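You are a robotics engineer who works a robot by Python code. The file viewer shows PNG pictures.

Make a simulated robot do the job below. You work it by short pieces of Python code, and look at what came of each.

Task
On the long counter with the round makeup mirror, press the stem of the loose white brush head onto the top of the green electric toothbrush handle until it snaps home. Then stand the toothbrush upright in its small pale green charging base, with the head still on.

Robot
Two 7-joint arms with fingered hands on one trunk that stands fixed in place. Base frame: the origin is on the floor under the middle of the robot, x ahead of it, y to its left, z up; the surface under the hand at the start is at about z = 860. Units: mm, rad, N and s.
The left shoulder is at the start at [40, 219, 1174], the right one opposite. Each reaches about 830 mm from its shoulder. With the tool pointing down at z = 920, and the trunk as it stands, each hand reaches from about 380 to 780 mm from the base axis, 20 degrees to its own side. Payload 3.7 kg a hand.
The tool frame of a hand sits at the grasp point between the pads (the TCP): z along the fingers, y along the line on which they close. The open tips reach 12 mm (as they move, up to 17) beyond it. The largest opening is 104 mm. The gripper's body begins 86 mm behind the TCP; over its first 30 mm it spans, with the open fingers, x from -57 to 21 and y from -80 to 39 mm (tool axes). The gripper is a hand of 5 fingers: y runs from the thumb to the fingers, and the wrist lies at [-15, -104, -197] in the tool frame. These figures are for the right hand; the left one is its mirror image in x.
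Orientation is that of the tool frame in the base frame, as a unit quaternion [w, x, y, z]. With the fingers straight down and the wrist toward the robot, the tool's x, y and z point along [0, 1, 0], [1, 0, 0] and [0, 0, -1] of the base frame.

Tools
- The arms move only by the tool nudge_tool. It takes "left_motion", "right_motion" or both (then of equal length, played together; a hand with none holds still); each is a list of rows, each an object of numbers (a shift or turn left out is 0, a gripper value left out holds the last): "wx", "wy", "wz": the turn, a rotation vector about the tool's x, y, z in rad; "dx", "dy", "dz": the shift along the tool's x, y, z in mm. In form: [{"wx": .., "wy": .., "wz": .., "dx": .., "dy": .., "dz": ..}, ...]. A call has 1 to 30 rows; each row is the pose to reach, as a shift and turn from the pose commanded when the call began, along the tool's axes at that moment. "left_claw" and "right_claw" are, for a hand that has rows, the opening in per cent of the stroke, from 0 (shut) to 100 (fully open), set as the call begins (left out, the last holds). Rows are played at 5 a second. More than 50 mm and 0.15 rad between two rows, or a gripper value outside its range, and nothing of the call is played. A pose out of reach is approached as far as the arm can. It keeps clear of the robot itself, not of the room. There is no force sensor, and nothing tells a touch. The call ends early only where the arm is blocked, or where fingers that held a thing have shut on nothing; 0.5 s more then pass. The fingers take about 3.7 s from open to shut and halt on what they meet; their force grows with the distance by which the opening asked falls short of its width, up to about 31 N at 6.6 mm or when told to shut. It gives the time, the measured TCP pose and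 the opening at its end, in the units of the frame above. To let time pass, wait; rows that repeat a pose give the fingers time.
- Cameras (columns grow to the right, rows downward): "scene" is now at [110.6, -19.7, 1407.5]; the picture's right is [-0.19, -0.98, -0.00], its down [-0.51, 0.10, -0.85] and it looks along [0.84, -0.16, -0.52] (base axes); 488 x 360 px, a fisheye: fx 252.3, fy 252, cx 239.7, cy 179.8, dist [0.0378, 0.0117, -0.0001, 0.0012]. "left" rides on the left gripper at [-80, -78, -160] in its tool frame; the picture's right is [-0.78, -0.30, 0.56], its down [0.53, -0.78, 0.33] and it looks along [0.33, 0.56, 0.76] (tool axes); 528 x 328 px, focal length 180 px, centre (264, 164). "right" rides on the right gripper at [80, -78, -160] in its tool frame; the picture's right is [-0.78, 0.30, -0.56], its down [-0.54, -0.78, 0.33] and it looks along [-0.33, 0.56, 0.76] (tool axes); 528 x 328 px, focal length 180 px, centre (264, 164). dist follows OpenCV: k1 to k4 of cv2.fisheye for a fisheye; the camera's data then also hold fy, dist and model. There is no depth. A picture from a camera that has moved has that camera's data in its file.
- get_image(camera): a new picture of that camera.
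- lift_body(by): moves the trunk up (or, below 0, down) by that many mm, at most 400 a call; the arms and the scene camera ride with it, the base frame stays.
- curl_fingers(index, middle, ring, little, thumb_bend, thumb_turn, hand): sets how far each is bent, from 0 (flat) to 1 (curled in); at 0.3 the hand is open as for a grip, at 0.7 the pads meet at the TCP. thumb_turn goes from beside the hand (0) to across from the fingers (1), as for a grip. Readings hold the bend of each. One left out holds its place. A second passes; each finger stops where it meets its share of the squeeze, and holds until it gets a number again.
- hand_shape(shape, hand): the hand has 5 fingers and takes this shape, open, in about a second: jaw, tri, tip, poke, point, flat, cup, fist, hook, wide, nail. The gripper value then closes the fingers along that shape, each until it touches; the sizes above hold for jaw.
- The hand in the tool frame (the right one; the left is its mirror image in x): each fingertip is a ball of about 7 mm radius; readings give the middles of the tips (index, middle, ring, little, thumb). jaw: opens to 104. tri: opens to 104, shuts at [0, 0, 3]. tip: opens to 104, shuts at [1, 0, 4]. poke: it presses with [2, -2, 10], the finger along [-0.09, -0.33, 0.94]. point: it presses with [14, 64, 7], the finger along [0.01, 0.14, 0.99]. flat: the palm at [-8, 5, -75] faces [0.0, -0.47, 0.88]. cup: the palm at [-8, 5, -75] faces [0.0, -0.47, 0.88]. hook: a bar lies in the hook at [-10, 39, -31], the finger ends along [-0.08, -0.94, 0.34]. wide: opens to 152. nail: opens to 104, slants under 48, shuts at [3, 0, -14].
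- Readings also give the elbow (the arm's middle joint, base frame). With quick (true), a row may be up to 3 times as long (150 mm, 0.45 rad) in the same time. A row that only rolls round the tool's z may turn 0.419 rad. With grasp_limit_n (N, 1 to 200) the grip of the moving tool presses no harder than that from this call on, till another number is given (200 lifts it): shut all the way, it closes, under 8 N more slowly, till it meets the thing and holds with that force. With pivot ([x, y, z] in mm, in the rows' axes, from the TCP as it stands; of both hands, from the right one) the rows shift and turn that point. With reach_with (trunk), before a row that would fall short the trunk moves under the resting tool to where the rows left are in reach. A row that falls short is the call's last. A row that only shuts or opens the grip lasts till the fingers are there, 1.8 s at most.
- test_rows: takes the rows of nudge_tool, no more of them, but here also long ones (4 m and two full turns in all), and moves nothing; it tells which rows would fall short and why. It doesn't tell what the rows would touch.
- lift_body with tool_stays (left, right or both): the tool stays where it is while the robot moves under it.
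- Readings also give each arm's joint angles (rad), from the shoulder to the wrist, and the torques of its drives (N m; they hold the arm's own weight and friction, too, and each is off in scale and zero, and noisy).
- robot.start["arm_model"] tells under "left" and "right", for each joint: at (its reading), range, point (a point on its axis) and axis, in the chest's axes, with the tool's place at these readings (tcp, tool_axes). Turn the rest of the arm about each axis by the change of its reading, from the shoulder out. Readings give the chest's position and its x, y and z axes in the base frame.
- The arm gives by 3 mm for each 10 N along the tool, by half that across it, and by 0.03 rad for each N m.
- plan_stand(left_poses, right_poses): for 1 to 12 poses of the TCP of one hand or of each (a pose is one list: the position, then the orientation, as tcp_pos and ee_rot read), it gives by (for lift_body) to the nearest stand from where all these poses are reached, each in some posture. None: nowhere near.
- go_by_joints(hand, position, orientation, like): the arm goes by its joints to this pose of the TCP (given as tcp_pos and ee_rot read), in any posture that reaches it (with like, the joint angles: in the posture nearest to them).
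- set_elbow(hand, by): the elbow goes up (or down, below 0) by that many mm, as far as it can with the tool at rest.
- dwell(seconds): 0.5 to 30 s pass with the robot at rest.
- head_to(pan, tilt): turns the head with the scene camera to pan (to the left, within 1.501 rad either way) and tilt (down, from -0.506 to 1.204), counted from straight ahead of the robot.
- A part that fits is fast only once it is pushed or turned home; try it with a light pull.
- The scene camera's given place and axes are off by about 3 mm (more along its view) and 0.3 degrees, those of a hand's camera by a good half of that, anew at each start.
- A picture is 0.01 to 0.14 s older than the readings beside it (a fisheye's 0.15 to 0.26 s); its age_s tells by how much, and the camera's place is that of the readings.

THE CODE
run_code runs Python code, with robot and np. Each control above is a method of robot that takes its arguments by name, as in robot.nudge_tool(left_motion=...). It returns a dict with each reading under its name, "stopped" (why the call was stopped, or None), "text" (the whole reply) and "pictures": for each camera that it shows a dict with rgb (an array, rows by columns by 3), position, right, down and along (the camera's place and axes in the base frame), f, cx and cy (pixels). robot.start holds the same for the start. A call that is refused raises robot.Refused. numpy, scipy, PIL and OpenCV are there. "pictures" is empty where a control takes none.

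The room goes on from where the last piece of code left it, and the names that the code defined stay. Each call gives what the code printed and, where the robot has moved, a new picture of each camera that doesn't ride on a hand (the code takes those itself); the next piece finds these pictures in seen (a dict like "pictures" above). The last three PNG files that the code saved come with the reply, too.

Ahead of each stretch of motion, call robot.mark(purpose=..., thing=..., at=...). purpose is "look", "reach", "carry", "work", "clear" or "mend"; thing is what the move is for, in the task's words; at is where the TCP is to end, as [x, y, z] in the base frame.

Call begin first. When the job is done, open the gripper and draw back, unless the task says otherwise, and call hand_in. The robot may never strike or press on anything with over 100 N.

Request:
begin()

```text
The code runs in /workdir/runs/start0.
time_s: 0.0
left_tcp_pos: [425.5, -31.1, 1198.6]
left_ee_rot: [-0.001, 0.707, 0.708, -0.001]
left_finger_gap: 103.7
left_shape: jaw
left_bend: [0.3, 0.3, 0.3, 0.3, 0.3, 0.97]
left_fingertips: [[-6.2, 58.3, 2.7], [10.5, 59.0, 4.2], [28.3, 59.8, -0.2], [43.1, 57.3, -18.8], [0.1, -59.1, 2.3]]
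left_joint angles: [2.072, 0.223, -1.368, 1.726, 1.454, -1.759, 1.478]
left_joint torques: [12.86, 1.67, 5.87, -2.36, -0.9, 0.21, 0.09]
left_elbow: [313.9, 271.3, 1329.2]
right_tcp_pos: [427.3, -415.1, 1166.9]
right_ee_rot: [-0.002, 0.707, 0.707, -0.001]
right_finger_gap: 103.8
right_shape: jaw
right_bend: [0.3, 0.3, 0.3, 0.3, 0.3, 0.97]
right_fingertips: [[5.3, 57.9, 3.2], [-11.5, 58.4, 3.8], [-27.8, 59.7, 0.4], [-43.5, 57.4, -18.9], [0.1, -58.3, 2.1]]
right_joint angles: [1.449, 1.367, -0.745, 1.852, -1.689, 1.674, -2.726]
right_joint torques: [8.76, 1.86, 4.91, 0.11, -0.29, -1.05, -0.04]
right_elbow: [117.1, -527.7, 1180.0]
trunk travel left (down, up): [-410.0, 61.0]
chest position: [1.7, -2.6, 1173.7]
chest axes: [[1.0, 0.0004, -0.0017], [-0.0004, 1.0, 0.002], [0.0017, -0.002, 1.0]]
head pan, tilt: [-0.188, 0.545]
at 0 s; pictures: scene
```

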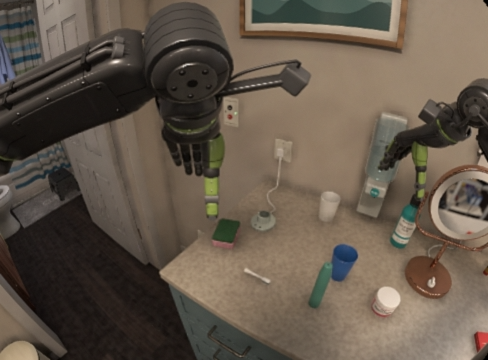

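```python
from PIL import Image
import cv2
print(robot.start.keys())
print(robot.start['arm_model'])
def save(p,name,s=3,crop=None):
    im=Image.fromarray(p['rgb'])
    if crop: im=im.crop(crop)
    im=im.resize((im.width*s,im.height*s),Image.BICUBIC); im.save(name)
P0={}
for c in ['scene','left','right']:
    r=robot.get_image(camera=c)
    P0[c]=r['pictures'][c]
    print({k:v for k,v in P0[c].items() if k!='rgb'})
    save(P0[c],c+'.png',3)
```

```text
dict_keys(['stopped', 'text', 'time_s', 'left_tcp_pos', 'left_ee_rot', 'left_finger_gap', 'left_shape', 'left_bend', 'left_fingertips', 'left_joint angles', 'left_joint torques', 'left_elbow', 'right_tcp_pos', 'right_ee_rot', 'right_finger_gap', 'right_shape', 'right_bend', 'right_fingertips', 'right_joint angles', 'right_joint torques', 'right_elbow', 'trunk travel left (down, up)', 'chest position', 'chest axes', 'head pan, tilt', 'pictures', 'arm_model'])
{'left': {'at': [2.07083, 0.22393, -1.36799, 1.72543, 1.45421, -1.75894, 1.47917], 'range': [[-1.15192, 2.96706], [-0.40143, 2.56563], [-2.56563, 2.56563], [0.03491, 2.51327], [-2.86234, 2.86234], [-2.00713, 2.00713], [-3.00197, 3.00197]], 'point': [[38.0, 153.0, 0.3], [38.0, 221.5, 0.2], [119.4, 242.7, 44.8], [311.1, 273.1, 154.5], [324.6, 183.0, 184.1], [316.8, -11.6, 225.4], [350.0, -11.7, 181.6]], 'axis': [[0.0, -1.0, 0.002], [-0.481, 0.0018, 0.8767], [-0.8548, -0.223, -0.4685], [0.5104, -0.1981, -0.8368], [0.039, 0.9774, -0.2076], [-0.7939, -0.0959, -0.6004], [-0.6034, 0.0021, 0.7975]], 'slides': [False, False, False, False, False, False, False], 'tcp': [421.7, -27.2, 28.4], 'tool_axes': [[-0.0022, 1.0, -0.0043], [1.0, 0.0022, 0.0019], [0.002, -0.0043, -1.0]]}, 'right': {'at': [1.44775, 1.36659, -0.74491, 1.8511, -1.68983, 1.67395, -2.72551], 'range': [[-1.15192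, 2.96706], [-0.40143, 2.56563], [-2.56563, 2.56563], [0.03491, 2.51327], [-2.86234, 2.86234], [-2.00713, 2.00713], [-3.00197, 3.00197]], 'point': [[38.0, -148.3, 1.0], [38.0, -216.8, 1.1], [57.2, -310.0, -1.1], [116.8, -524.6, 6.9], [187.0, -504.8, 69.1], [319.0, -424.3, 194.5], [352.2, -424.5, 150.7]], 'axis': [[0.0, -1.0, 0.002], [-0.1211, -0.002, -0.9926], [0.2013, -0.9793, -0.0226], [-0.6325, -0.1475, 0.7604], [0.6631, 0.4042, 0.63], [-0.3224, 0.9138, -0.247], [0.6037, -0.0025, -0.7972]], 'slides': [False, False, False, False, False, False, False], 'tcp': [423.9, -410.0, -2.5], 'tool_axes': [[-0.0002, 1.0, -0.0033], [1.0, 0.0002, 0.0024], [0.0024, -0.0033, -1.0]]}}
{'position': array([ 110.6,  -19.7, 1407.5]), 'right': array([-0.1873, -0.9823, -0.0017]), 'down': array([-0.5107,  0.0988, -0.8541]), 'along': array([ 0.8391, -0.1591, -0.5201]), 'f': 252.3, 'cx': 239.7, 'cy': 179.8, 'fy': 252.0, 'dist': array([ 0.0378,  0.0117, -0.0001,  0.0012]), 'model': 'fisheye', 'age_s': 0.212}
{'position': array([ 349.8, -112.4, 1359.3]), 'right': array([-0.2949, -0.7774, -0.5556]), 'down': array([-0.7783,  0.5327, -0.3323]), 'along': array([ 0.5543,  0.3343, -0.7622]), 'f': 179.6, 'cx': 264.0, 'cy': 164.0, 'age_s': 0.037}
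{'position': array([ 350.9, -333.8, 1328.7]), 'right': array([ 0.2958, -0.7772,  0.5554]), 'down': array([-0.7782, -0.5333, -0.3317]), 'along': array([ 0.554 , -0.334 , -0.7625]), 'f': 179.6, 'cx': 264.0, 'cy': 164.0, 'age_s': 0.032}
at 0 s; pictures: scene.png, left.png, right.png
```

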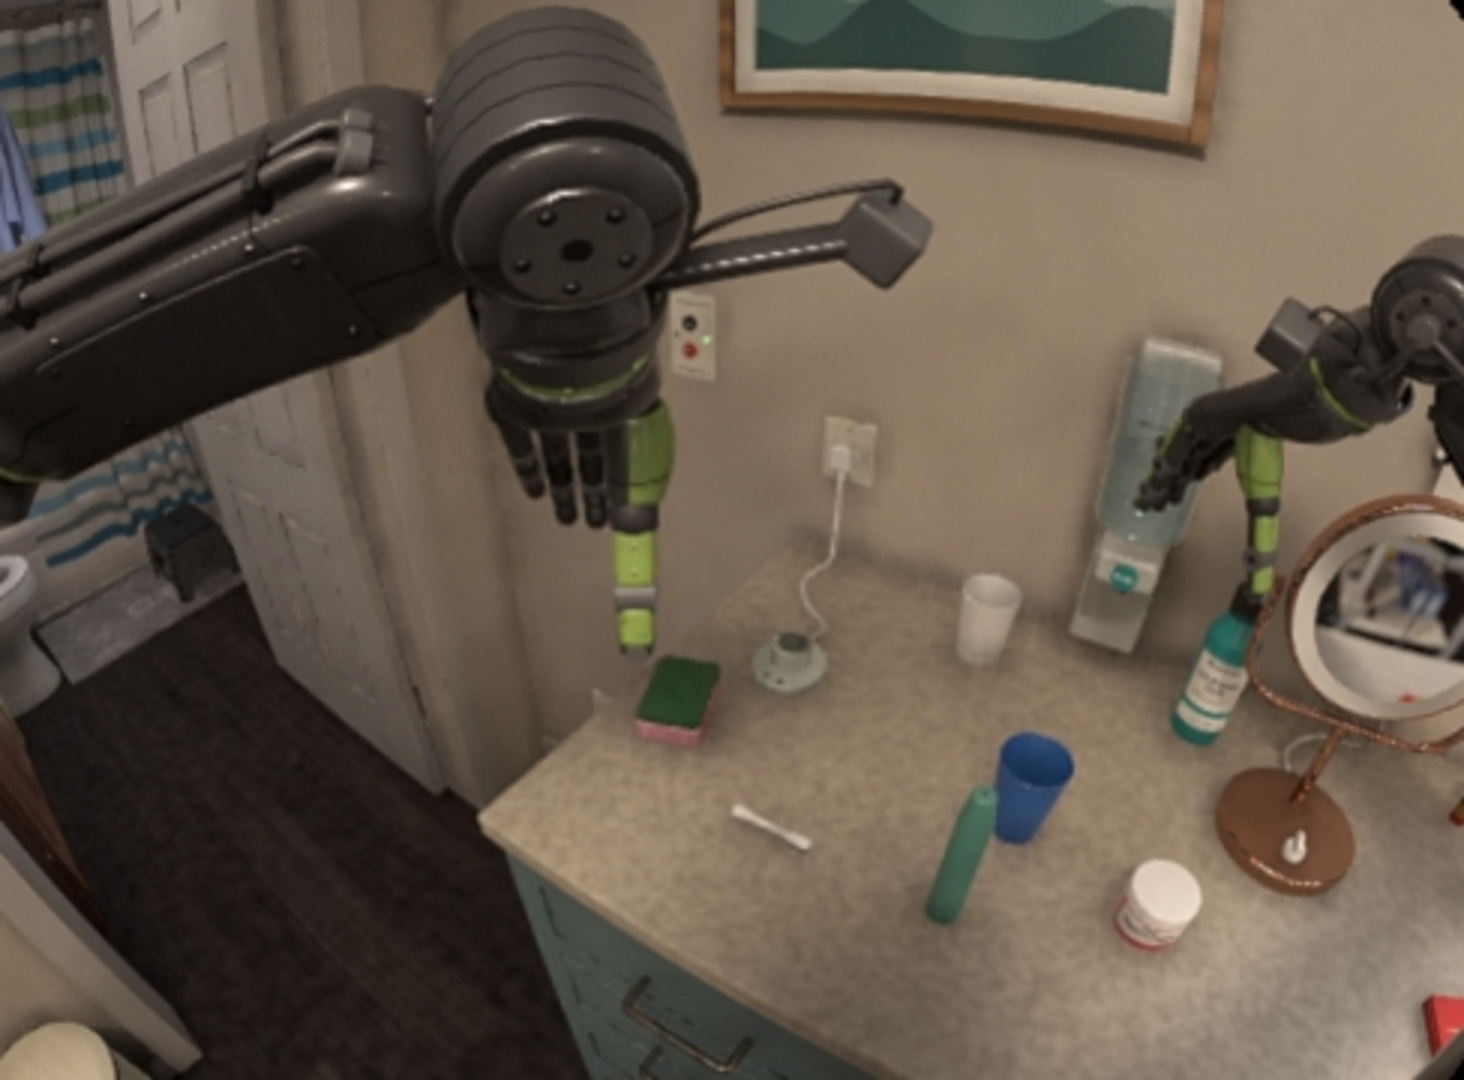

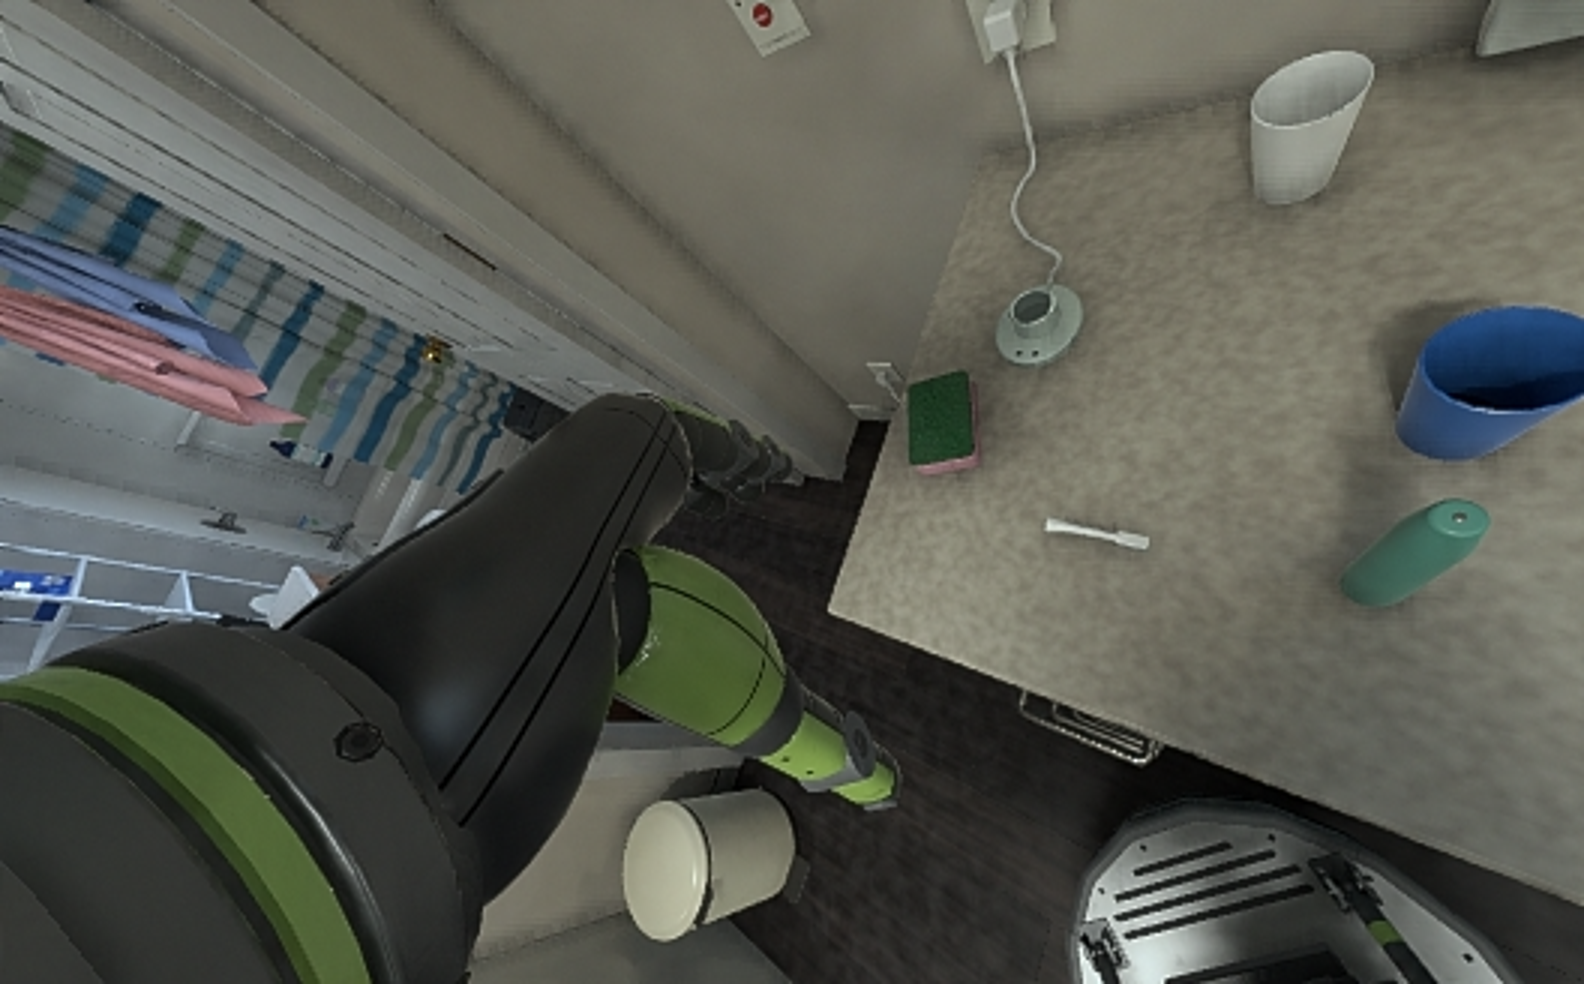

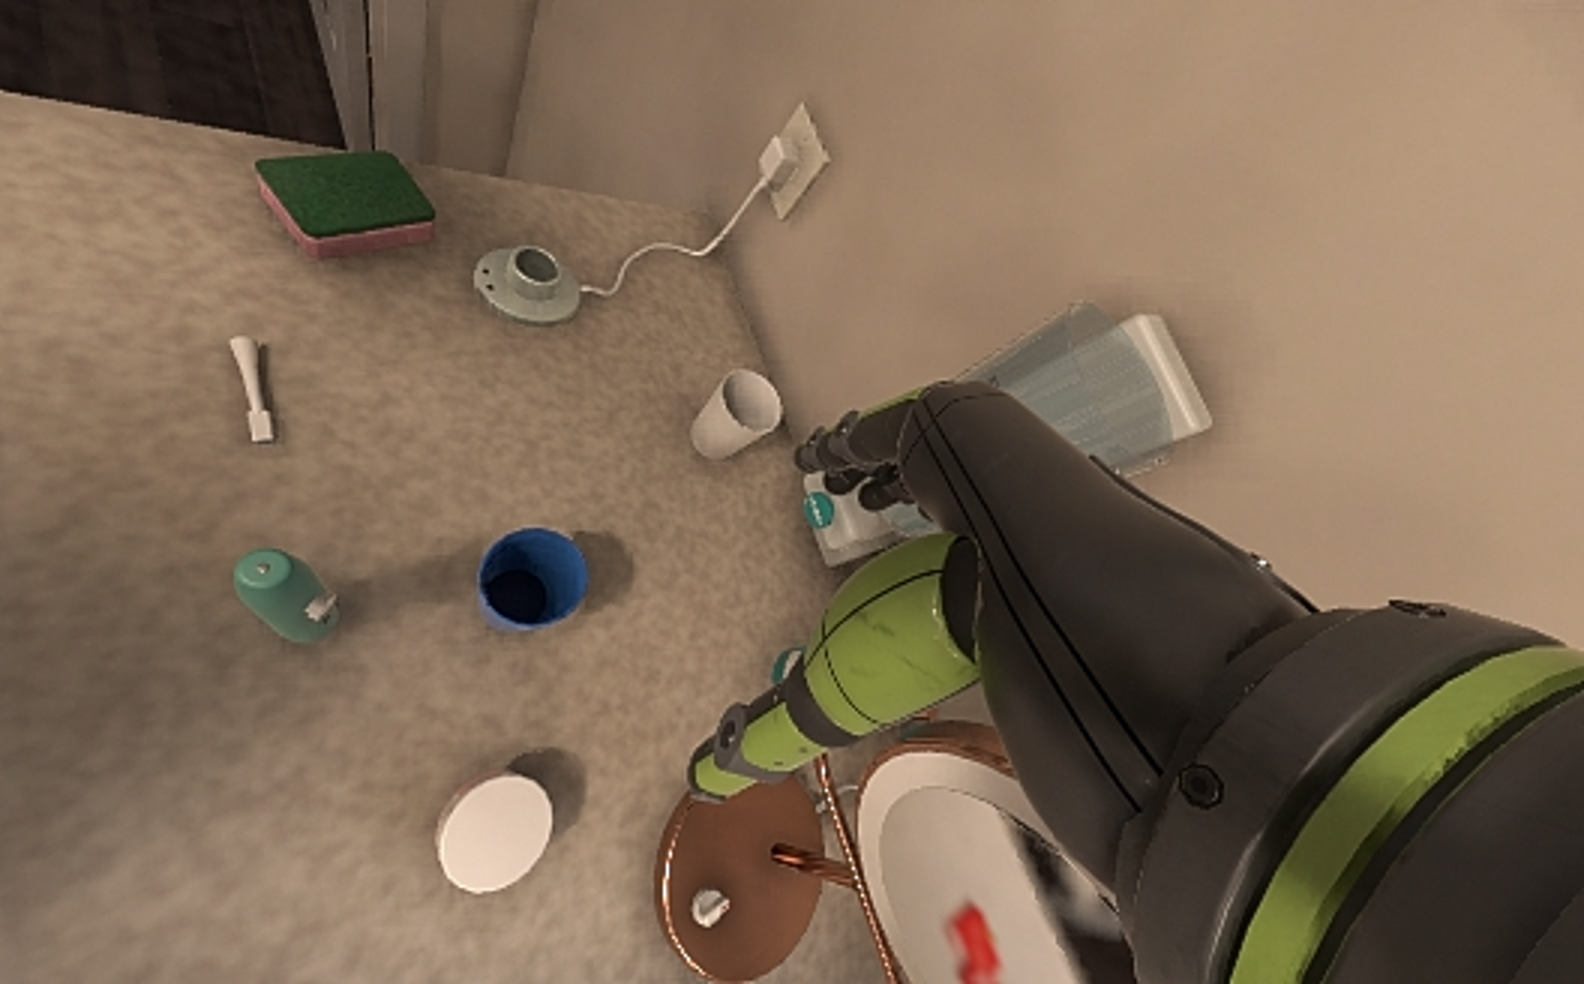

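```python
def grab(c,n=6):
    ps=[robot.get_image(camera=c)['pictures'][c] for i in range(n)]
    p=dict(ps[-1]); p['rgbf']=np.mean([q['rgb'].astype(float) for q in ps],0); p['rgb']=np.clip(p['rgbf']+.5,0,255).astype(np.uint8); return p
for c in ['scene','left','right']: P0[c]=grab(c,8)
from PIL import ImageDraw
def zoom(p,cx,cy,w=30,h=None,s=10,pts=None,gain=1.0,lines=None):
    h=h or w
    x0,y0=int(cx-w),int(cy-h)
    im=Image.fromarray(np.clip(p['rgb']*gain,0,255).astype(np.uint8)).crop((x0,y0,x0+2*w,y0+2*h)).resize((2*w*s,2*h*s),Image.BICUBIC)
    d=ImageDraw.Draw(im)
    st=10 if w<=70 else 20
    for x in range(x0,x0+2*w):
        if x%st==0: d.line([((x-x0+.5)*s,0),((x-x0+.5)*s,8)],fill='yellow'); d.text(((x-x0+.5)*s+2,8),str(x),fill='yellow')
    for y in range(y0,y0+2*h):
        if y%st==0: d.line([(0,(y-y0+.5)*s),(8,(y-y0+.5)*s)],fill='yellow'); d.text((10,(y-y0+.5)*s-4),str(y),fill='yellow')
    if pts is not None:
        for u,v in pts:
            a,b=(u-x0+.5)*s,(v-y0+.5)*s
            d.ellipse([a-1.5,b-1.5,a+1.5,b+1.5],fill='red')
    if lines is not None:
        for L in lines:
            d.line([((u-x0+.5)*s,(v-y0+.5)*s) for u,v in L],fill='red')
    return im
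def cat(ims,name):
    W=sum(i.width for i in ims);H=max(i.height for i in ims)
    o=Image.new('RGB',(W,H));x=0
    for i in ims:o.paste(i,(x,0));x+=i.width
    o.save(name)
cat([zoom(P0['scene'],320,285),zoom(P0['left'],472,184),zoom(P0['right'],96,198)],'a.png')
cat([zoom(P0['scene'],257,276),zoom(P0['left'],365,178),zoom(P0['right'],84,130)],'b.png')
cat([zoom(P0['scene'],263,220),zoom(P0['left'],346,108),zoom(P0['right'],176,95)],'c.png')
```

```text
at 0 s; pictures: a.png, b.png, c.png
```

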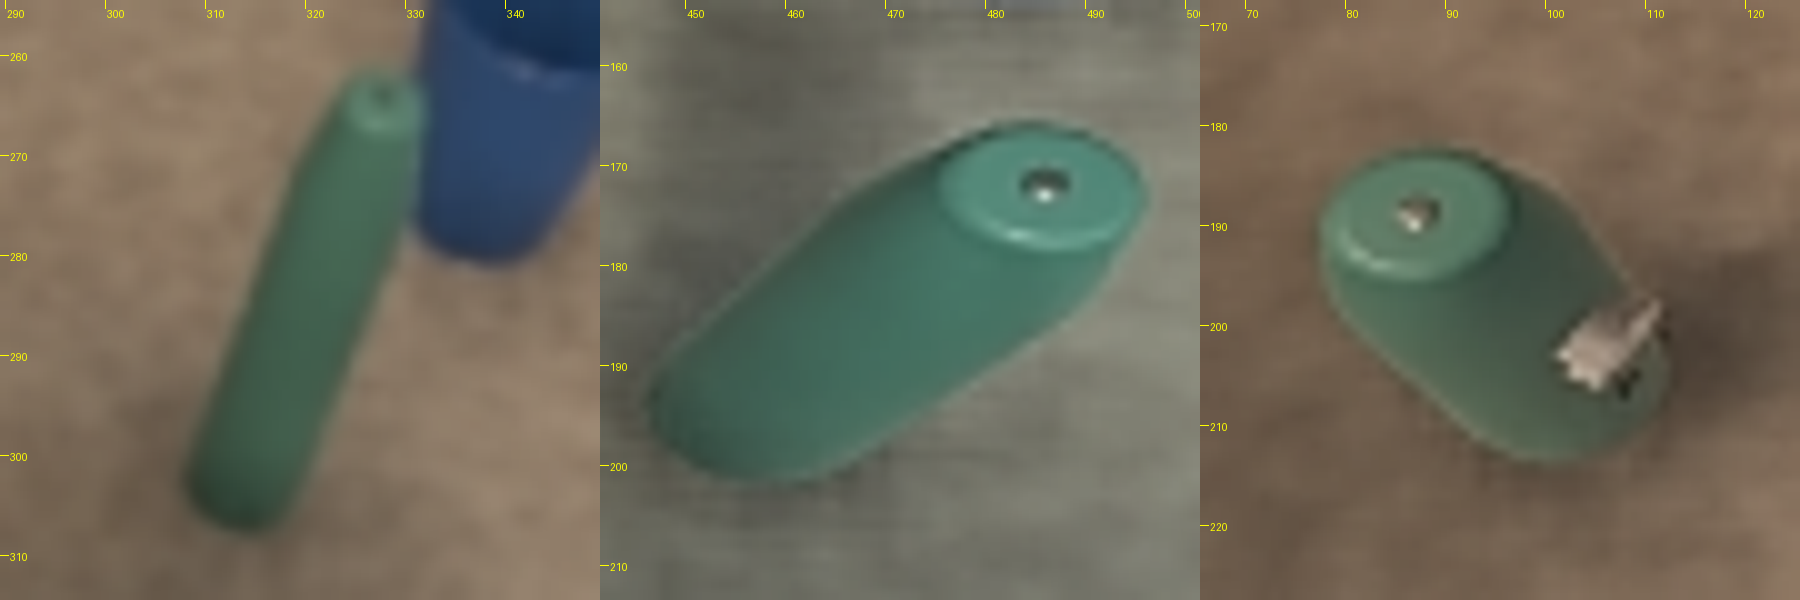

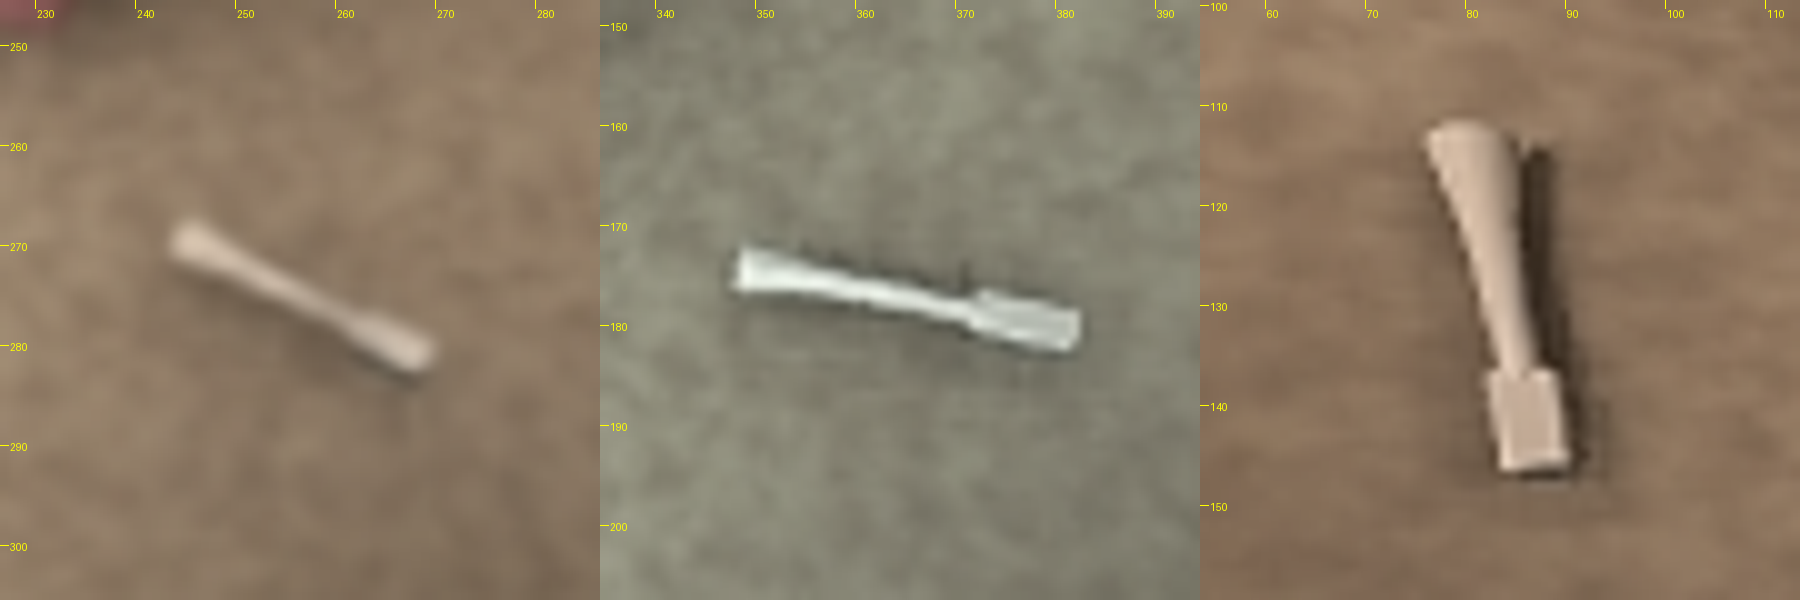

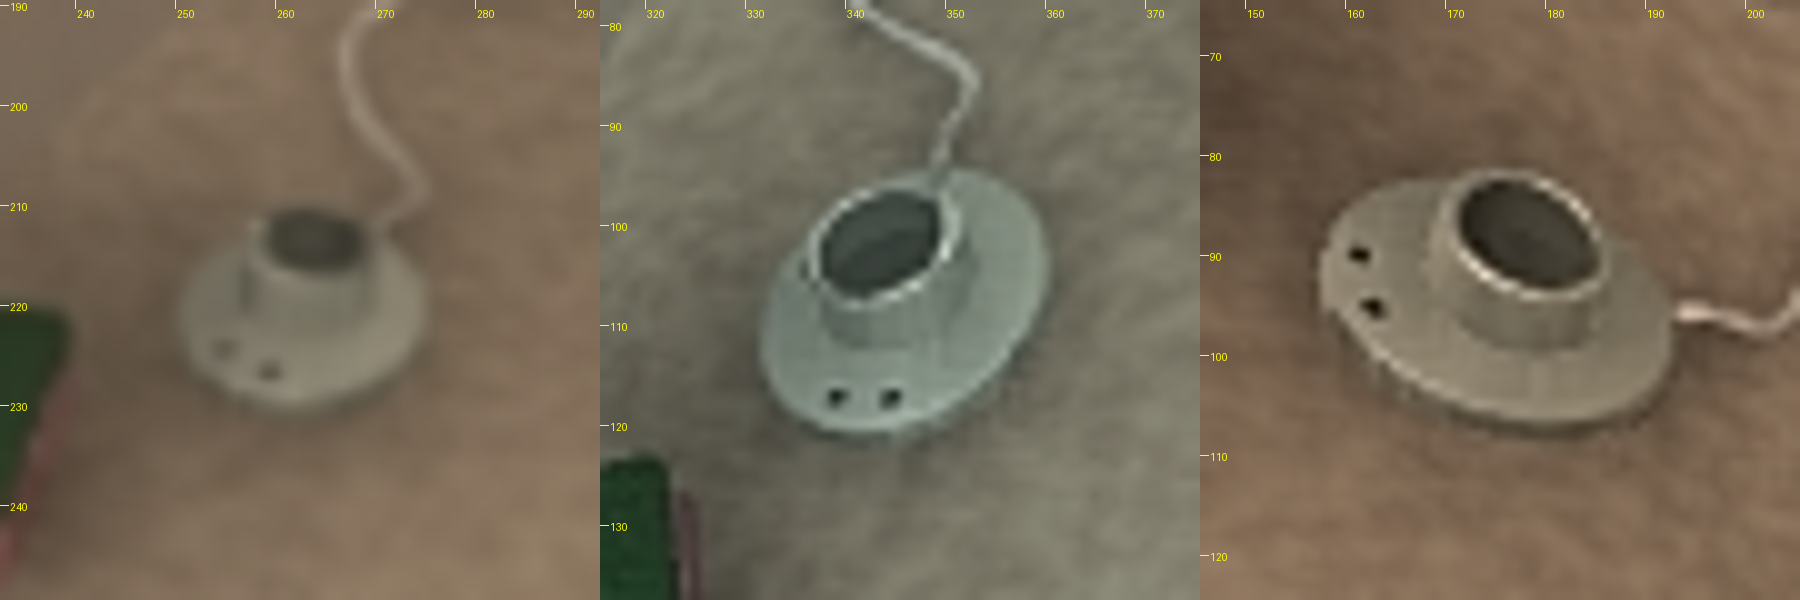

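```python
from scipy.spatial.transform import Rotation as Rot
from scipy.optimize import least_squares
np.set_printoptions(precision=3,suppress=True)
def camR(p): return np.array([p['right'],p['down'],p['along']]).T
def ray(p,u,v):
    if p.get('model')=='fisheye':
        K=np.array([[p['f'],0,p['cx']],[0,p['fy'],p['cy']],[0,0,1]])
        x,y=cv2.fisheye.undistortPoints(np.array([[[u,v]]],float),K,np.array(p['dist']))[0,0]
    else: x,y=(u-p['cx'])/p['f'],(v-p['cy'])/p['f']
    d=camR(p)@np.array([x,y,1]); return np.array(p['position'],float),d/np.linalg.norm(d)
def proj(p,X):
    X=np.atleast_2d(X).astype(float); c=(X-p['position'])@camR(p)
    if p.get('model')=='fisheye':
        r=np.hypot(c[:,0],c[:,1]);th=np.arctan2(r,c[:,2]);k=p['dist']
        td=th*(1+k[0]*th**2+k[1]*th**4+k[2]*th**6+k[3]*th**8)
        return np.c_[p['cx']+p['f']*td*c[:,0]/r,p['cy']+p['fy']*td*c[:,1]/r]
    return np.c_[p['cx']+p['f']*c[:,0]/c[:,2],p['cy']+p['f']*c[:,1]/c[:,2]]
def tri(obs):
    A=np.zeros((3,3));b=np.zeros(3)
    for p,u,v in obs:
        o,d=ray(p,u,v);M=np.eye(3)-np.outer(d,d);A+=M;b+=M@o
    X=np.linalg.solve(A,b)
    return X,np.array([proj(p,X)[0]-[u,v] for p,u,v in obs]).round(2).tolist()
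def onz(p,u,v,z):
    o,d=ray(p,u,v);return o+d*(z-o[2])/d[2]
S,L,R=P0['scene'],P0['left'],P0['right']
print('handle top',tri([(S,327.8,264.3),(L,485.7,171.8),(R,86.9,188.7)]))
print('head stem end',tri([(S,244,269),(L,348.2,174.2),(R,79.8,113.3)]))
print('head tip',tri([(S,269.3,281.3),(L,382.2,180.5),(R,87,146)]))
print('base top',tri([(S,263.8,213.4),(L,343.5,101.7),(R,178.2,87.9)]))
print('led1',tri([(S,255,224.3),(L,339.1,117.1),(R,161.3,89.8)]))
print('led2',tri([(S,259.4,226.6),(L,344.5,117.2),(R,162.7,95.1)]))
print('handle bottom',tri([(S,313.2,302.5),(L,456.5,194),(R,102,205.5)]))
print('corner',tri([(S,481/3,820/3),(L,829/3,611/3)]))
print('blue cup top',tri([(S,1035/3,760/3),(R,533/3,577/3)]))
print('jar top',tri([(S,1164/3,893/3),(R,494/3,832/3)]))
print('white cup top',tri([(S,990/3,591/3),(R,751/3,400/3),(L,1312/3,89/3)]))
print('mirror base',tri([(S,1295/3,845/3),(R,710/3,905/3)]))
print('sponge',[onz(S,u/3,v/3,885) for u,v in [(640,715),(697,728),(720,665),(660,657)]])
print('counter edge',[onz(S,u/3,v/3,860) for u,v in [(481,820),(700,965),(900,1075),(800,545),(1100,650)]])
```

```text
handle top (array([ 386.248, -251.912, 1017.915]), [[0.24, -0.3], [-0.91, 0.46], [0.17, 0.3]])
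head stem end (array([ 522.284, -110.446,  877.218]), [[0.64, 0.0], [-0.75, 0.25], [0.14, 0.1]])
head tip (array([ 469.835, -163.775,  879.074]), [[0.4, -0.36], [-0.88, 0.27], [0.08, 0.6]])
base top (array([ 700.91 , -209.497,  909.09 ]), [[0.37, -0.0], [-0.57, -0.04], [-0.18, 0.25]])
led1 (array([ 682.712, -178.351,  884.614]), [[0.62, 0.02], [-0.82, 0.14], [-0.1, 0.22]])
led2 (array([ 672.055, -189.297,  883.219]), [[0.46, -0.19], [-0.67, 0.29], [-0.0, 0.32]])
handle bottom (array([ 386.939, -251.665,  872.046]), [[0.36, -0.47], [-1.14, 0.58], [0.29, 0.47]])
corner (array([557.913, 116.565, 856.852]), [[-0.07, -0.04], [0.1, -0.0]])
blue cup top (array([ 451.769, -349.126,  952.172]), [[0.11, 0.08], [-0.02, -0.18]])
jar top (array([ 317.986, -412.035,  914.267]), [[-0.13, -0.03], [0.02, 0.23]])
white cup top (array([ 679.878, -424.582,  955.75 ]), [[0.69, -0.04], [-0.53, 0.35], [-1.46, -0.12]])
mirror base (array([ 316.318, -576.073,  903.034]), [[-0.37, -0.01], [0.21, 0.55]])
sponge [array([644.626, -42.158, 885.   ]), array([617.277, -93.951, 885.   ]), array([ 704.139, -132.941,  885.   ]), array([728.704, -72.587, 885.   ])]
counter edge [array([555.166, 115.58 , 860.   ]), array([385.215, -56.362, 860.   ]), array([ 265.334, -176.411,  860.   ]), array([ 958.122, -293.865,  860.   ]), array([ 656.573, -587.503,  860.   ])]
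at 0 s; pictures: none, as the robot has not moved
```

```python
def circ(c,r,z,n=48):
    t=np.linspace(0,2*np.pi,n);return np.c_[c[0]+r*np.cos(t),c[1]+r*np.sin(t),np.full(n,z)]
H=np.array([386.4,-251.8])
ims=[]
for p,c in [(S,(320,285)),(L,(472,184)),(R,(96,198))]:
    ims.append(zoom(p,*c,w=26,s=12,lines=[proj(p,circ(H,r,z)) for r,z in [(15,872),(15,930),(15,985),(11.5,1017)]]))
cat(ims,'a.png')
cat([zoom(R,103,202,14,s=30,gain=1.4)],'b.png')
# orthographic rectification of the counter for height
def rect(p,z,x0=350,x1=700,y0=-400,y1=0,res=1.0):
    xs=np.arange(x0,x1,res);ys=np.arange(y0,y1,res)
    X,Y=np.meshgrid(xs,ys[::-1])
    uv=proj(p,np.c_[X.ravel(),Y.ravel(),np.full(X.size,z)]).astype(np.float32)
    return cv2.remap(p['rgbf'].astype(np.float32),uv[:,0].reshape(X.shape),uv[:,1].reshape(X.shape),cv2.INTER_CUBIC)
def hp(a):
    g=np.log(a.mean(2)+5);return cv2.GaussianBlur(g,(0,0),2)-cv2.GaussianBlur(g,(0,0),9)
for box in [(540,640,-330,-170),(420,470,-230,-180),(300,360,-330,-230),(420,470,-130,-80)]:
    out=[]
    for z in np.arange(856,882,1.):
        a,b,c=[hp(rect(p,z,*box)).ravel() for p in (L,R,S)]
        out.append((z,np.corrcoef(a,b)[0,1],np.corrcoef(c,b)[0,1],np.corrcoef(c,a)[0,1]))
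    out=np.array(out);print(box,[(out[out[:,k].argmax(),0],out[:,k].max().round(2)) for k in (1,2,3)])
cat([Image.fromarray(np.clip(rect(p,877,445,545,-190,-90,.17),0,255).astype(np.uint8)) for p in (S,L,R)],'c.png')
```

```text
(540, 640, -330, -170) [(np.float64(874.0), np.float64(0.91)), (np.float64(869.0), np.float64(0.88)), (np.float64(869.0), np.float64(0.79))]
(420, 470, -230, -180) [(np.float64(875.0), np.float64(0.94)), (np.float64(869.0), np.float64(0.93)), (np.float64(867.0), np.float64(0.84))]
code4:17: RuntimeWarning: invalid value encountered in log
  g=np.log(a.mean(2)+5);return cv2.GaussianBlur(g,(0,0),2)-cv2.GaussianBlur(g,(0,0),9)
(300, 360, -330, -230) [(np.float64(856.0), np.float64(nan)), (np.float64(869.0), np.float64(0.91)), (np.float64(856.0), np.float64(nan))]
(420, 470, -130, -80) [(np.float64(875.0), np.float64(0.95)), (np.float64(868.0), np.float64(0.9)), (np.float64(866.0), np.float64(0.82))]
at 0 s; pictures: a.png, b.png, c.png
```

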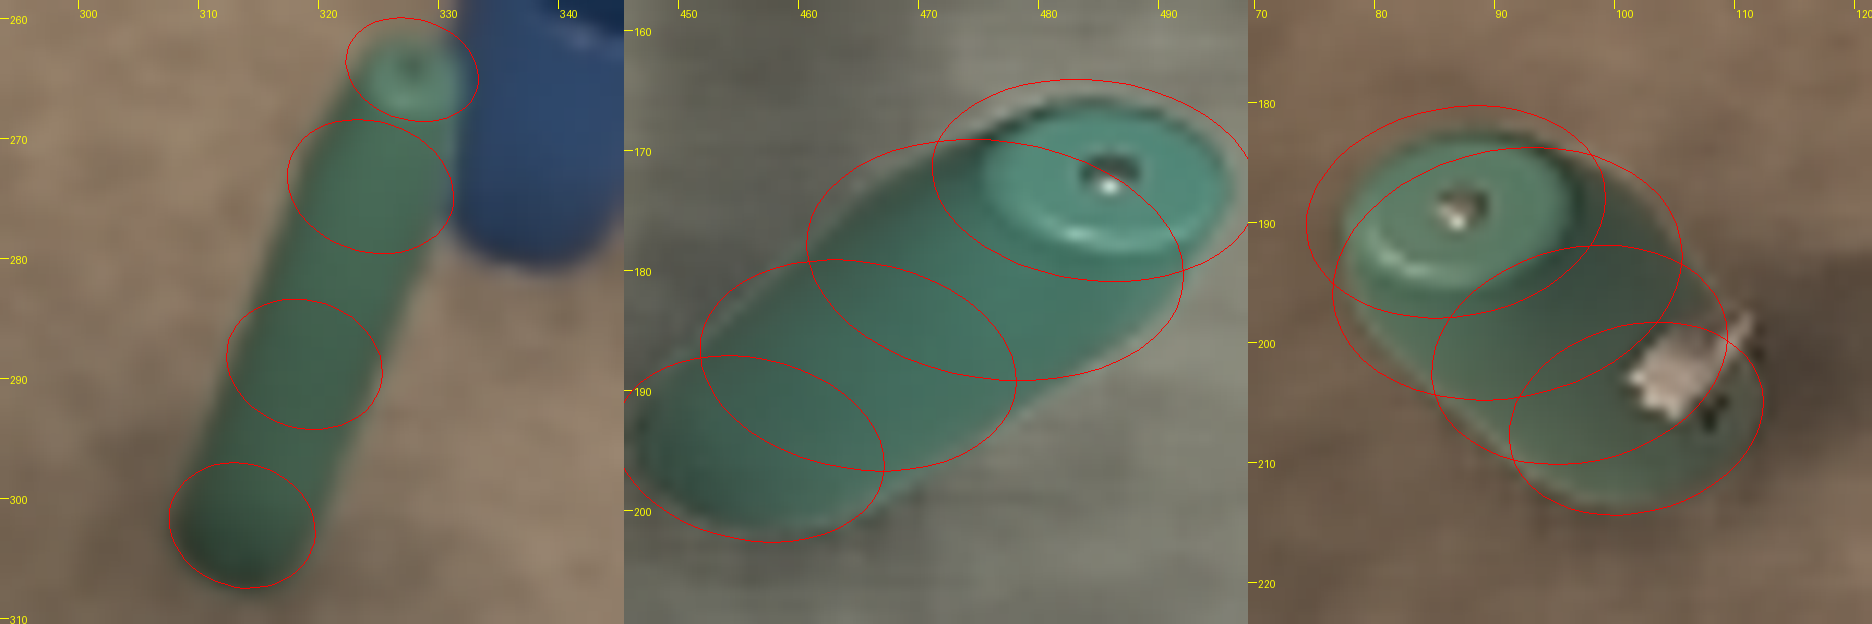

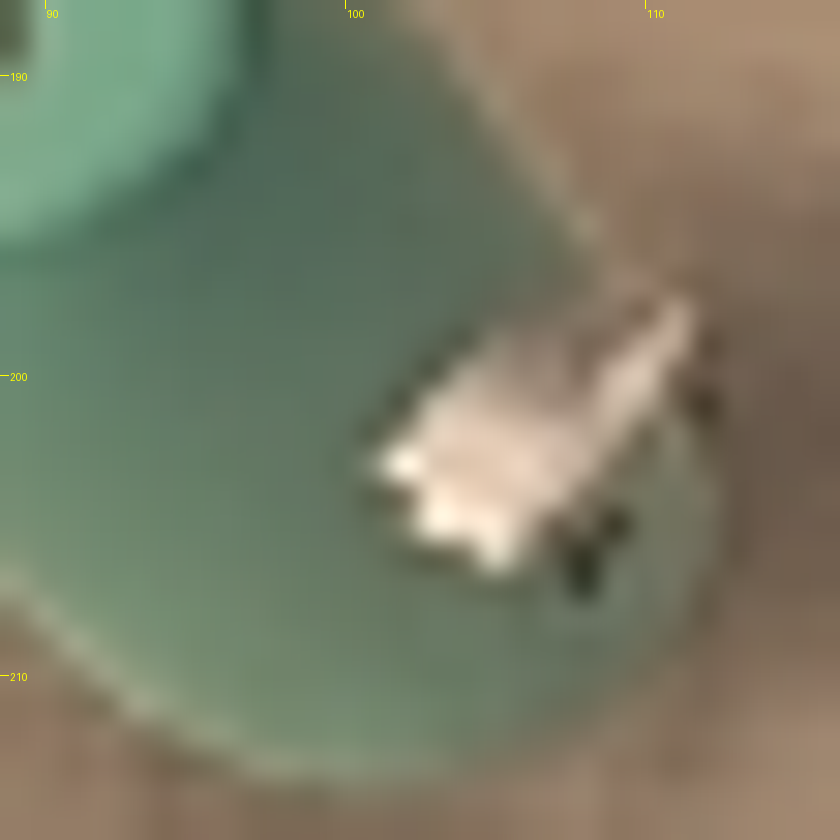

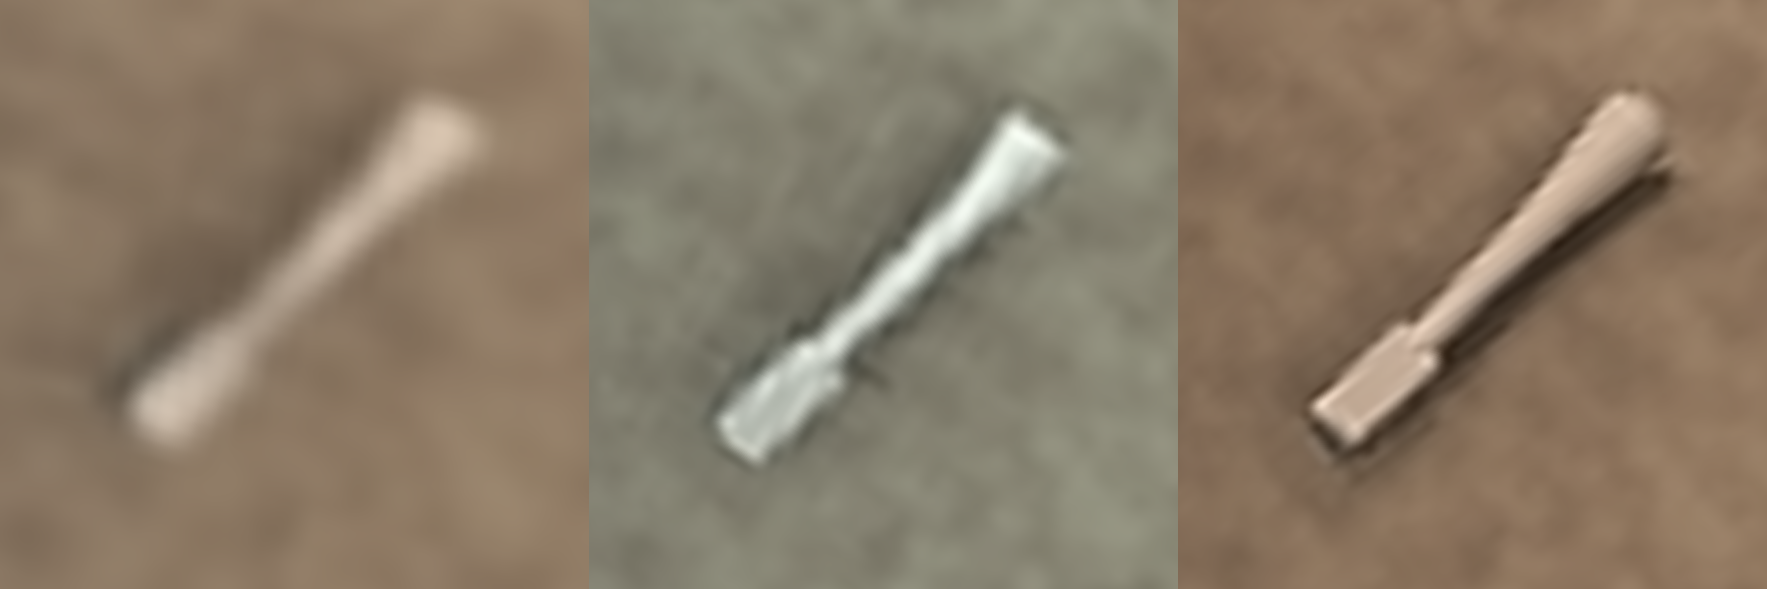

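```python
for z in (915,925,935,945,955):
    print(z,[ (onz(R,u,v,z)[:2]-H).round(1).tolist() for u,v in [(111.3,197.3),(107.5,203.5),(105.3,206.3),(101.3,203),(105,199),(108,206.5),(112,201)]])
# dense matches on the counter
def match_shift(a,b):
    # shift of b relative to a (px), by NCC
    m=8
    t=a[m:-m,m:-m].astype(np.float32);r=cv2.matchTemplate(b.astype(np.float32),t,cv2.TM_CCOEFF_NORMED)
    j,i=np.unravel_index(r.argmax(),r.shape)
    if not(0<i<2*m and 0<j<2*m): return None
    di=.5*(r[j,i-1]-r[j,i+1])/(r[j,i-1]-2*r[j,i]+r[j,i+1]);dj=.5*(r[j-1,i]-r[j+1,i])/(r[j-1,i]-2*r[j,i]+r[j+1,i])
    return i+di-m,j+dj-m,r.max()
def matches(pa,pb,z=870,thr=.85,w=30,step=30):
    out=[]
    for x in np.arange(200,900,step):
        for y in np.arange(-600,100,step):
            d=(x-555)*.708-(y-115.6)*.706
            e=(x-555)*.708+(y-115.6)*.706
            if d<35 or d>520 or e>-35: continue
            cs=np.array([[x+i*w,y+j*w,z] for i in(-1,1) for j in(-1,1)])
            ok=True
            for p in(pa,pb):
                uv=proj(p,cs);hh,ww=p['rgb'].shape[:2]
                if uv.min()<2 or uv[:,0].max()>ww-3 or uv[:,1].max()>hh-3 or ((cs-p['position'])@p['along']).min()<20: ok=False
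            if not ok: continue
            a,b=[hp(np.clip(rect(p,z,x-w,x+w,y-w,y+w),0,255)) for p in(pa,pb)]
            if max(abs(a).max(),abs(b).max())>.13: continue
            m=match_shift(a,b)
            if m and m[2]>thr: out.append((proj(pa,[x,y,z])[0],proj(pb,[x+m[0],y-m[1],z])[0]))
    return out
M={('left','right'):matches(L,R),('scene','right'):matches(S,R),('scene','left'):matches(S,L)}
print({k:len(v) for k,v in M.items()})
def adj(p,d,off=0):
    q=dict(p);Rm=camR(p);u,_,vt=np.linalg.svd(Rm);Rm=u@vt
    q['position']=np.array(p['position'])+Rm@d[:3];Rn=Rm@Rot.from_rotvec(d[3:6]).as_matrix()
    q['right'],q['down'],q['along']=Rn.T;q['cx']=p['cx']+off;q['cy']=p['cy']+off;return q
def rays(p,uv):
    uv=np.atleast_2d(np.array(uv,float))
    if p.get('model')=='fisheye':
        K=np.array([[p['f'],0,p['cx']],[0,p['fy'],p['cy']],[0,0,1]])
        xy=cv2.fisheye.undistortPoints(uv[None].copy(),K,np.array(p['dist']))[0]
    else: xy=(uv-[p['cx'],p['cy']])/p['f']
    d=np.c_[xy,np.ones(len(xy))]@camR(p).T;return d/np.linalg.norm(d,axis=1)[:,None]
def onzs(p,uv,z):
    d=rays(p,uv);return p['position']+d*((z-p['position'][2])/d[:,2])[:,None]
feat=[dict(scene=(327.8,264.3),left=(485.7,171.8),right=(86.9,188.7)),dict(scene=(263.8,213.4),left=(343.5,101.7),right=(178.2,87.9)),dict(scene=(255,224.3),left=(339.1,117.1),right=(161.3,89.8))]
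for oh,os_ in [(0,0),(-.5,0),(-.5,-.5)]:
    def cams(x): return {c:adj(P0[c],x[6*i:6*i+6],os_ if c=='scene' else oh) for i,c in enumerate(['scene','left','right'])}
    def res(x):
        C=cams(x);r=[]
        for (a,b),m in M.items():
            X=onzs(C[a],[q[0] for q in m],x[18]);r+=list(((proj(C[b],X)-[q[1] for q in m])/.25).ravel())
        for f in feat:
            X=tri([(C[c],*f[c]) for c in f])[0]
            for c in f:r+=list((proj(C[c],X)[0]-f[c])/.3)
        sg=np.r_[2,2,3,[.003]*3,[1.1]*3,[.002]*3,[1.1]*3,[.002]*3]
        return np.r_[r,x[:18]/sg]
    s=least_squares(res,np.r_[np.zeros(18),870],loss='soft_l1',x_scale=np.r_[[1]*3,[.002]*3,[1]*3,[.002]*3,[1]*3,[.002]*3,1])
    C=cams(s.x)
    print(oh,os_,s.cost,s.x, 'sd z',np.sqrt(np.linalg.inv(s.jac.T@s.jac)[18,18]))
    print([tri([(C[c],*f[c]) for c in f]) for f in feat])
```

```text
915 [[15.0, -9.3], [3.7, -11.2], [-1.5, -11.4], [0.7, -3.4], [8.6, -3.5], [-0.2, -14.8], [10.1, -14.0]]
925 [[13.8, -11.0], [2.8, -12.9], [-2.3, -13.1], [-0.2, -5.3], [7.5, -5.4], [-1.1, -16.5], [9.0, -15.6]]
935 [[12.6, -12.8], [1.8, -14.6], [-3.2, -14.8], [-1.1, -7.2], [6.4, -7.3], [-1.9, -18.1], [7.9, -17.3]]
945 [[11.3, -14.5], [0.9, -16.3], [-4.0, -16.5], [-1.9, -9.1], [5.4, -9.2], [-2.8, -19.7], [6.8, -18.9]]
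955 [[10.1, -16.3], [-0.1, -18.0], [-4.8, -18.2], [-2.8, -11.0], [4.3, -11.1], [-3.6, -21.3], [5.7, -20.6]]
{('left', 'right'): 75, ('scene', 'right'): 84, ('scene', 'left'): 86}
0 0 20.014640296847606 [  1.667  -0.504   2.654  -0.001   0.      0.003  -1.529   0.401  -0.433
  -0.     -0.001   0.     -0.111   0.395   0.766  -0.001  -0.001  -0.001
 869.563] sd z 3.562619139196496
[(array([ 386.246, -251.926, 1017.363]), [[0.06, 0.02], [0.05, 0.11], [0.1, -0.17]]), (array([ 701.438, -209.576,  907.846]), [[-0.03, 0.11], [0.07, -0.13], [-0.04, -0.1]]), (array([ 683.053, -178.356,  883.6  ]), [[0.23, 0.17], [-0.2, 0.02], [0.01, -0.16]])]
-0.5 0 21.54483231721732 [  1.11    0.37    2.569  -0.001   0.002   0.001  -1.66    0.065  -1.169
   0.001  -0.     -0.     -0.338   0.294   1.104  -0.002  -0.001  -0.002
 868.421] sd z 3.71971193993311
[(array([ 385.835, -253.057, 1016.694]), [[0.08, -0.07], [-0.1, 0.24], [0.18, -0.09]]), (array([ 701.143, -211.131,  906.753]), [[-0.03, 0.1], [0.07, -0.11], [-0.03, -0.09]]), (array([ 682.668, -179.896,  882.439]), [[0.23, 0.16], [-0.2, 0.03], [0.01, -0.16]])]
-0.5 -0.5 21.263976021857598 [  0.909   0.165   2.542   0.      0.001   0.001  -1.595   0.023  -1.16
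   0.001  -0.     -0.     -0.393   0.38    1.127  -0.002  -0.001  -0.002
 868.641] sd z 3.673909038201213
[(array([ 385.801, -253.043, 1016.82 ]), [[0.1, -0.05], [-0.12, 0.24], [0.17, -0.11]]), (array([ 700.941, -211.205,  906.951]), [[-0.02, 0.1], [0.06, -0.11], [-0.03, -0.09]]), (array([ 682.485, -179.979,  882.649]), [[0.24, 0.16], [-0.2, 0.02], [0.01, -0.16]])]
at 0 s; pictures: none, as the robot has not moved
```

```python
from scipy.spatial.transform import Slerp, RotationSpline
from scipy.interpolate import CubicSpline, PchipInterpolator
def q2R(q): return Rot.from_quat([q[1],q[2],q[3],q[0]]).as_matrix()
def R2q(Rm): x,y,z,w=Rot.from_matrix(Rm).as_quat(); return [w,x,y,z]
st=robot.start
cmd={h:(np.array(st[h+'_tcp_pos'],float),q2R(st[h+'_ee_rot'])) for h in('left','right')}
def meas(r,h): return np.array(r[h+'_tcp_pos'],float),q2R(r[h+'_ee_rot'])
def torows(h,poses,base=None):
    p0,R0=base or cmd[h];rows=[]
    for p,Rm in poses:
        d=R0.T@(p-p0);w=Rot.from_matrix(R0.T@Rm).as_rotvec()
        rows.append(dict(dx=float(d[0]),dy=float(d[1]),dz=float(d[2]),wx=float(w[0]),wy=float(w[1]),wz=float(w[2])))
    return rows
def path(h,wps,n=None,step=35,astep=.12,ease=True,start=None):
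    W=[start or cmd[h]]+list(wps)
    seg=[max(np.linalg.norm(b[0]-a[0])/step,Rot.from_matrix(a[1].T@b[1]).magnitude()/astep,1e-3) for a,b in zip(W,W[1:])]
    t=np.r_[0,np.cumsum(seg)]
    if n is None: n=int(np.ceil(t[-1]*(1.25 if ease else 1)))
    s=np.arange(1,n+1)/n
    if ease:
        v=np.clip(np.minimum((s-.5/n)/.2,(1-s+.5/n)/.3),.2,1);s=np.cumsum(v)/v.sum()
    s=np.clip(s,0,1)
    pi=PchipInterpolator(t,np.array([w[0] for w in W]));ri=Slerp(t,Rot.from_matrix([w[1] for w in W]))
    return [(pi(x*t[-1]),ri(x*t[-1]).as_matrix()) for x in s]
log=[]
def show(r,hs=('left','right')):
    print('t',r['time_s'],'stopped',r['stopped'])
    for h in hs:
        p,Rm=meas(r,h)
        print(h,'tcp',p,'err',(p-cmd[h][0]).round(1),Rot.from_matrix(Rm@cmd[h][1].T).as_rotvec().round(3),'gap',r[h+'_finger_gap'],'\n  bend',r[h+'_bend'],'tips',r[h+'_fingertips'],'\n  q',r[h+'_joint angles'],'tau',r[h+'_joint torques'],'elbow',r[h+'_elbow'])
def play(left=None,right=None,**kw):
    a={}
    if left: a['left_motion']=torows('left',left)
    if right: a['right_motion']=torows('right',right)
    r=robot.nudge_tool(**a,**kw)
    if left: cmd['left']=left[-1]
    if right: cmd['right']=right[-1]
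    log.append(r);show(r,[h for h,x in(('left',left),('right',right)) if x])
    if r['stopped']: print(r['text'])
    return r
def fk(h,q):
    m=st['arm_model'][h];T=np.eye(4);pts=[];axs=[]
    for i in range(7):
        a=np.array(m['axis'][i]);a/=np.linalg.norm(a);p=np.array(m['point'][i])
        pts.append(T[:3,:3]@p+T[:3,3]);axs.append(T[:3,:3]@a)
        Ri=Rot.from_rotvec(a*(q[i]-m['at'][i])).as_matrix();Ti=np.eye(4);Ti[:3,:3]=Ri;Ti[:3,3]=p-Ri@p;T=T@Ti
    C=np.array(st['chest axes']).T;c=np.array(st['chest position'])
    return C@(T[:3,:3]@m['tcp']+T[:3,3])+c,C@T[:3,:3]@np.array(m['tool_axes']).T,np.array(pts)@C.T+c,np.array(axs)@C.T
def side(h,az,pitch):
    az,pitch=np.radians([az,pitch]);z=np.array([np.cos(az)*np.cos(pitch),np.sin(az)*np.cos(pitch),-np.sin(pitch)])
    up=np.array([0,0,1.])-z*z[2];up/=np.linalg.norm(up);x=up if h=='right' else -up
    return np.c_[x,np.cross(z,x),z]
u=np.array([.701,.713,0]);u/=np.linalg.norm(u)
Rpick=np.c_[u,np.cross([0,0,-1],u),[0,0,-1]]
G=np.array([501.3,-131.8,881.])
Lw=[(G+[0,0,60],Rpick),(G,Rpick),(G+[0,0,80],Rpick),(np.r_[H,1075],side('left',-90,0)),(np.r_[H,1040],side('left',-90,0))]
print(robot.test_rows(left_motion=torows('left',Lw))['text'])
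Rg=side('right',82,28);Pg=np.r_[H,972]
B=np.array([701.3,-210])
Rw=[(Pg-Rg[:,2]*80+[0,0,20],Rg),(Pg,Rg),(Pg+[0,0,110],Rg),(np.r_[B,1050],side('right',50,28)),(np.r_[B,980],side('right',50,28))]
print(robot.test_rows(right_motion=torows('right',Rw))['text'])
# mirror's extent
print('mirror post foot',tri([(S,1298/3,797/3),(R,778/3,852/3)]))
print('mirror yoke',tri([(S,1340/3,730/3),(R,860/3,880/3)]))
```

```text
every row is in reach
left fingertips at the last pose, as now bent (base frame): [[444.0, -255.0, 1048.0], [445.0, -256.0, 1031.0], [446.0, -252.0, 1014.0], [443.0, -233.0, 999.0], [327.0, -254.0, 1042.0]]
every row is in reach
right fingertips at the last pose, as now bent (base frame): [[749.0, -242.0, 986.0], [746.0, -248.0, 971.0], [738.0, -257.0, 958.0], [721.0, -274.0, 953.0], [657.0, -169.0, 981.0]]
mirror post foot (array([ 360.677, -621.219,  903.213]), [[-0.71, -0.03], [0.43, 0.96]])
mirror yoke (array([ 362.936, -632.75 ,  986.247]), [[0.41, -0.03], [-0.34, -0.53]])
at 0 s; pictures: scene
```

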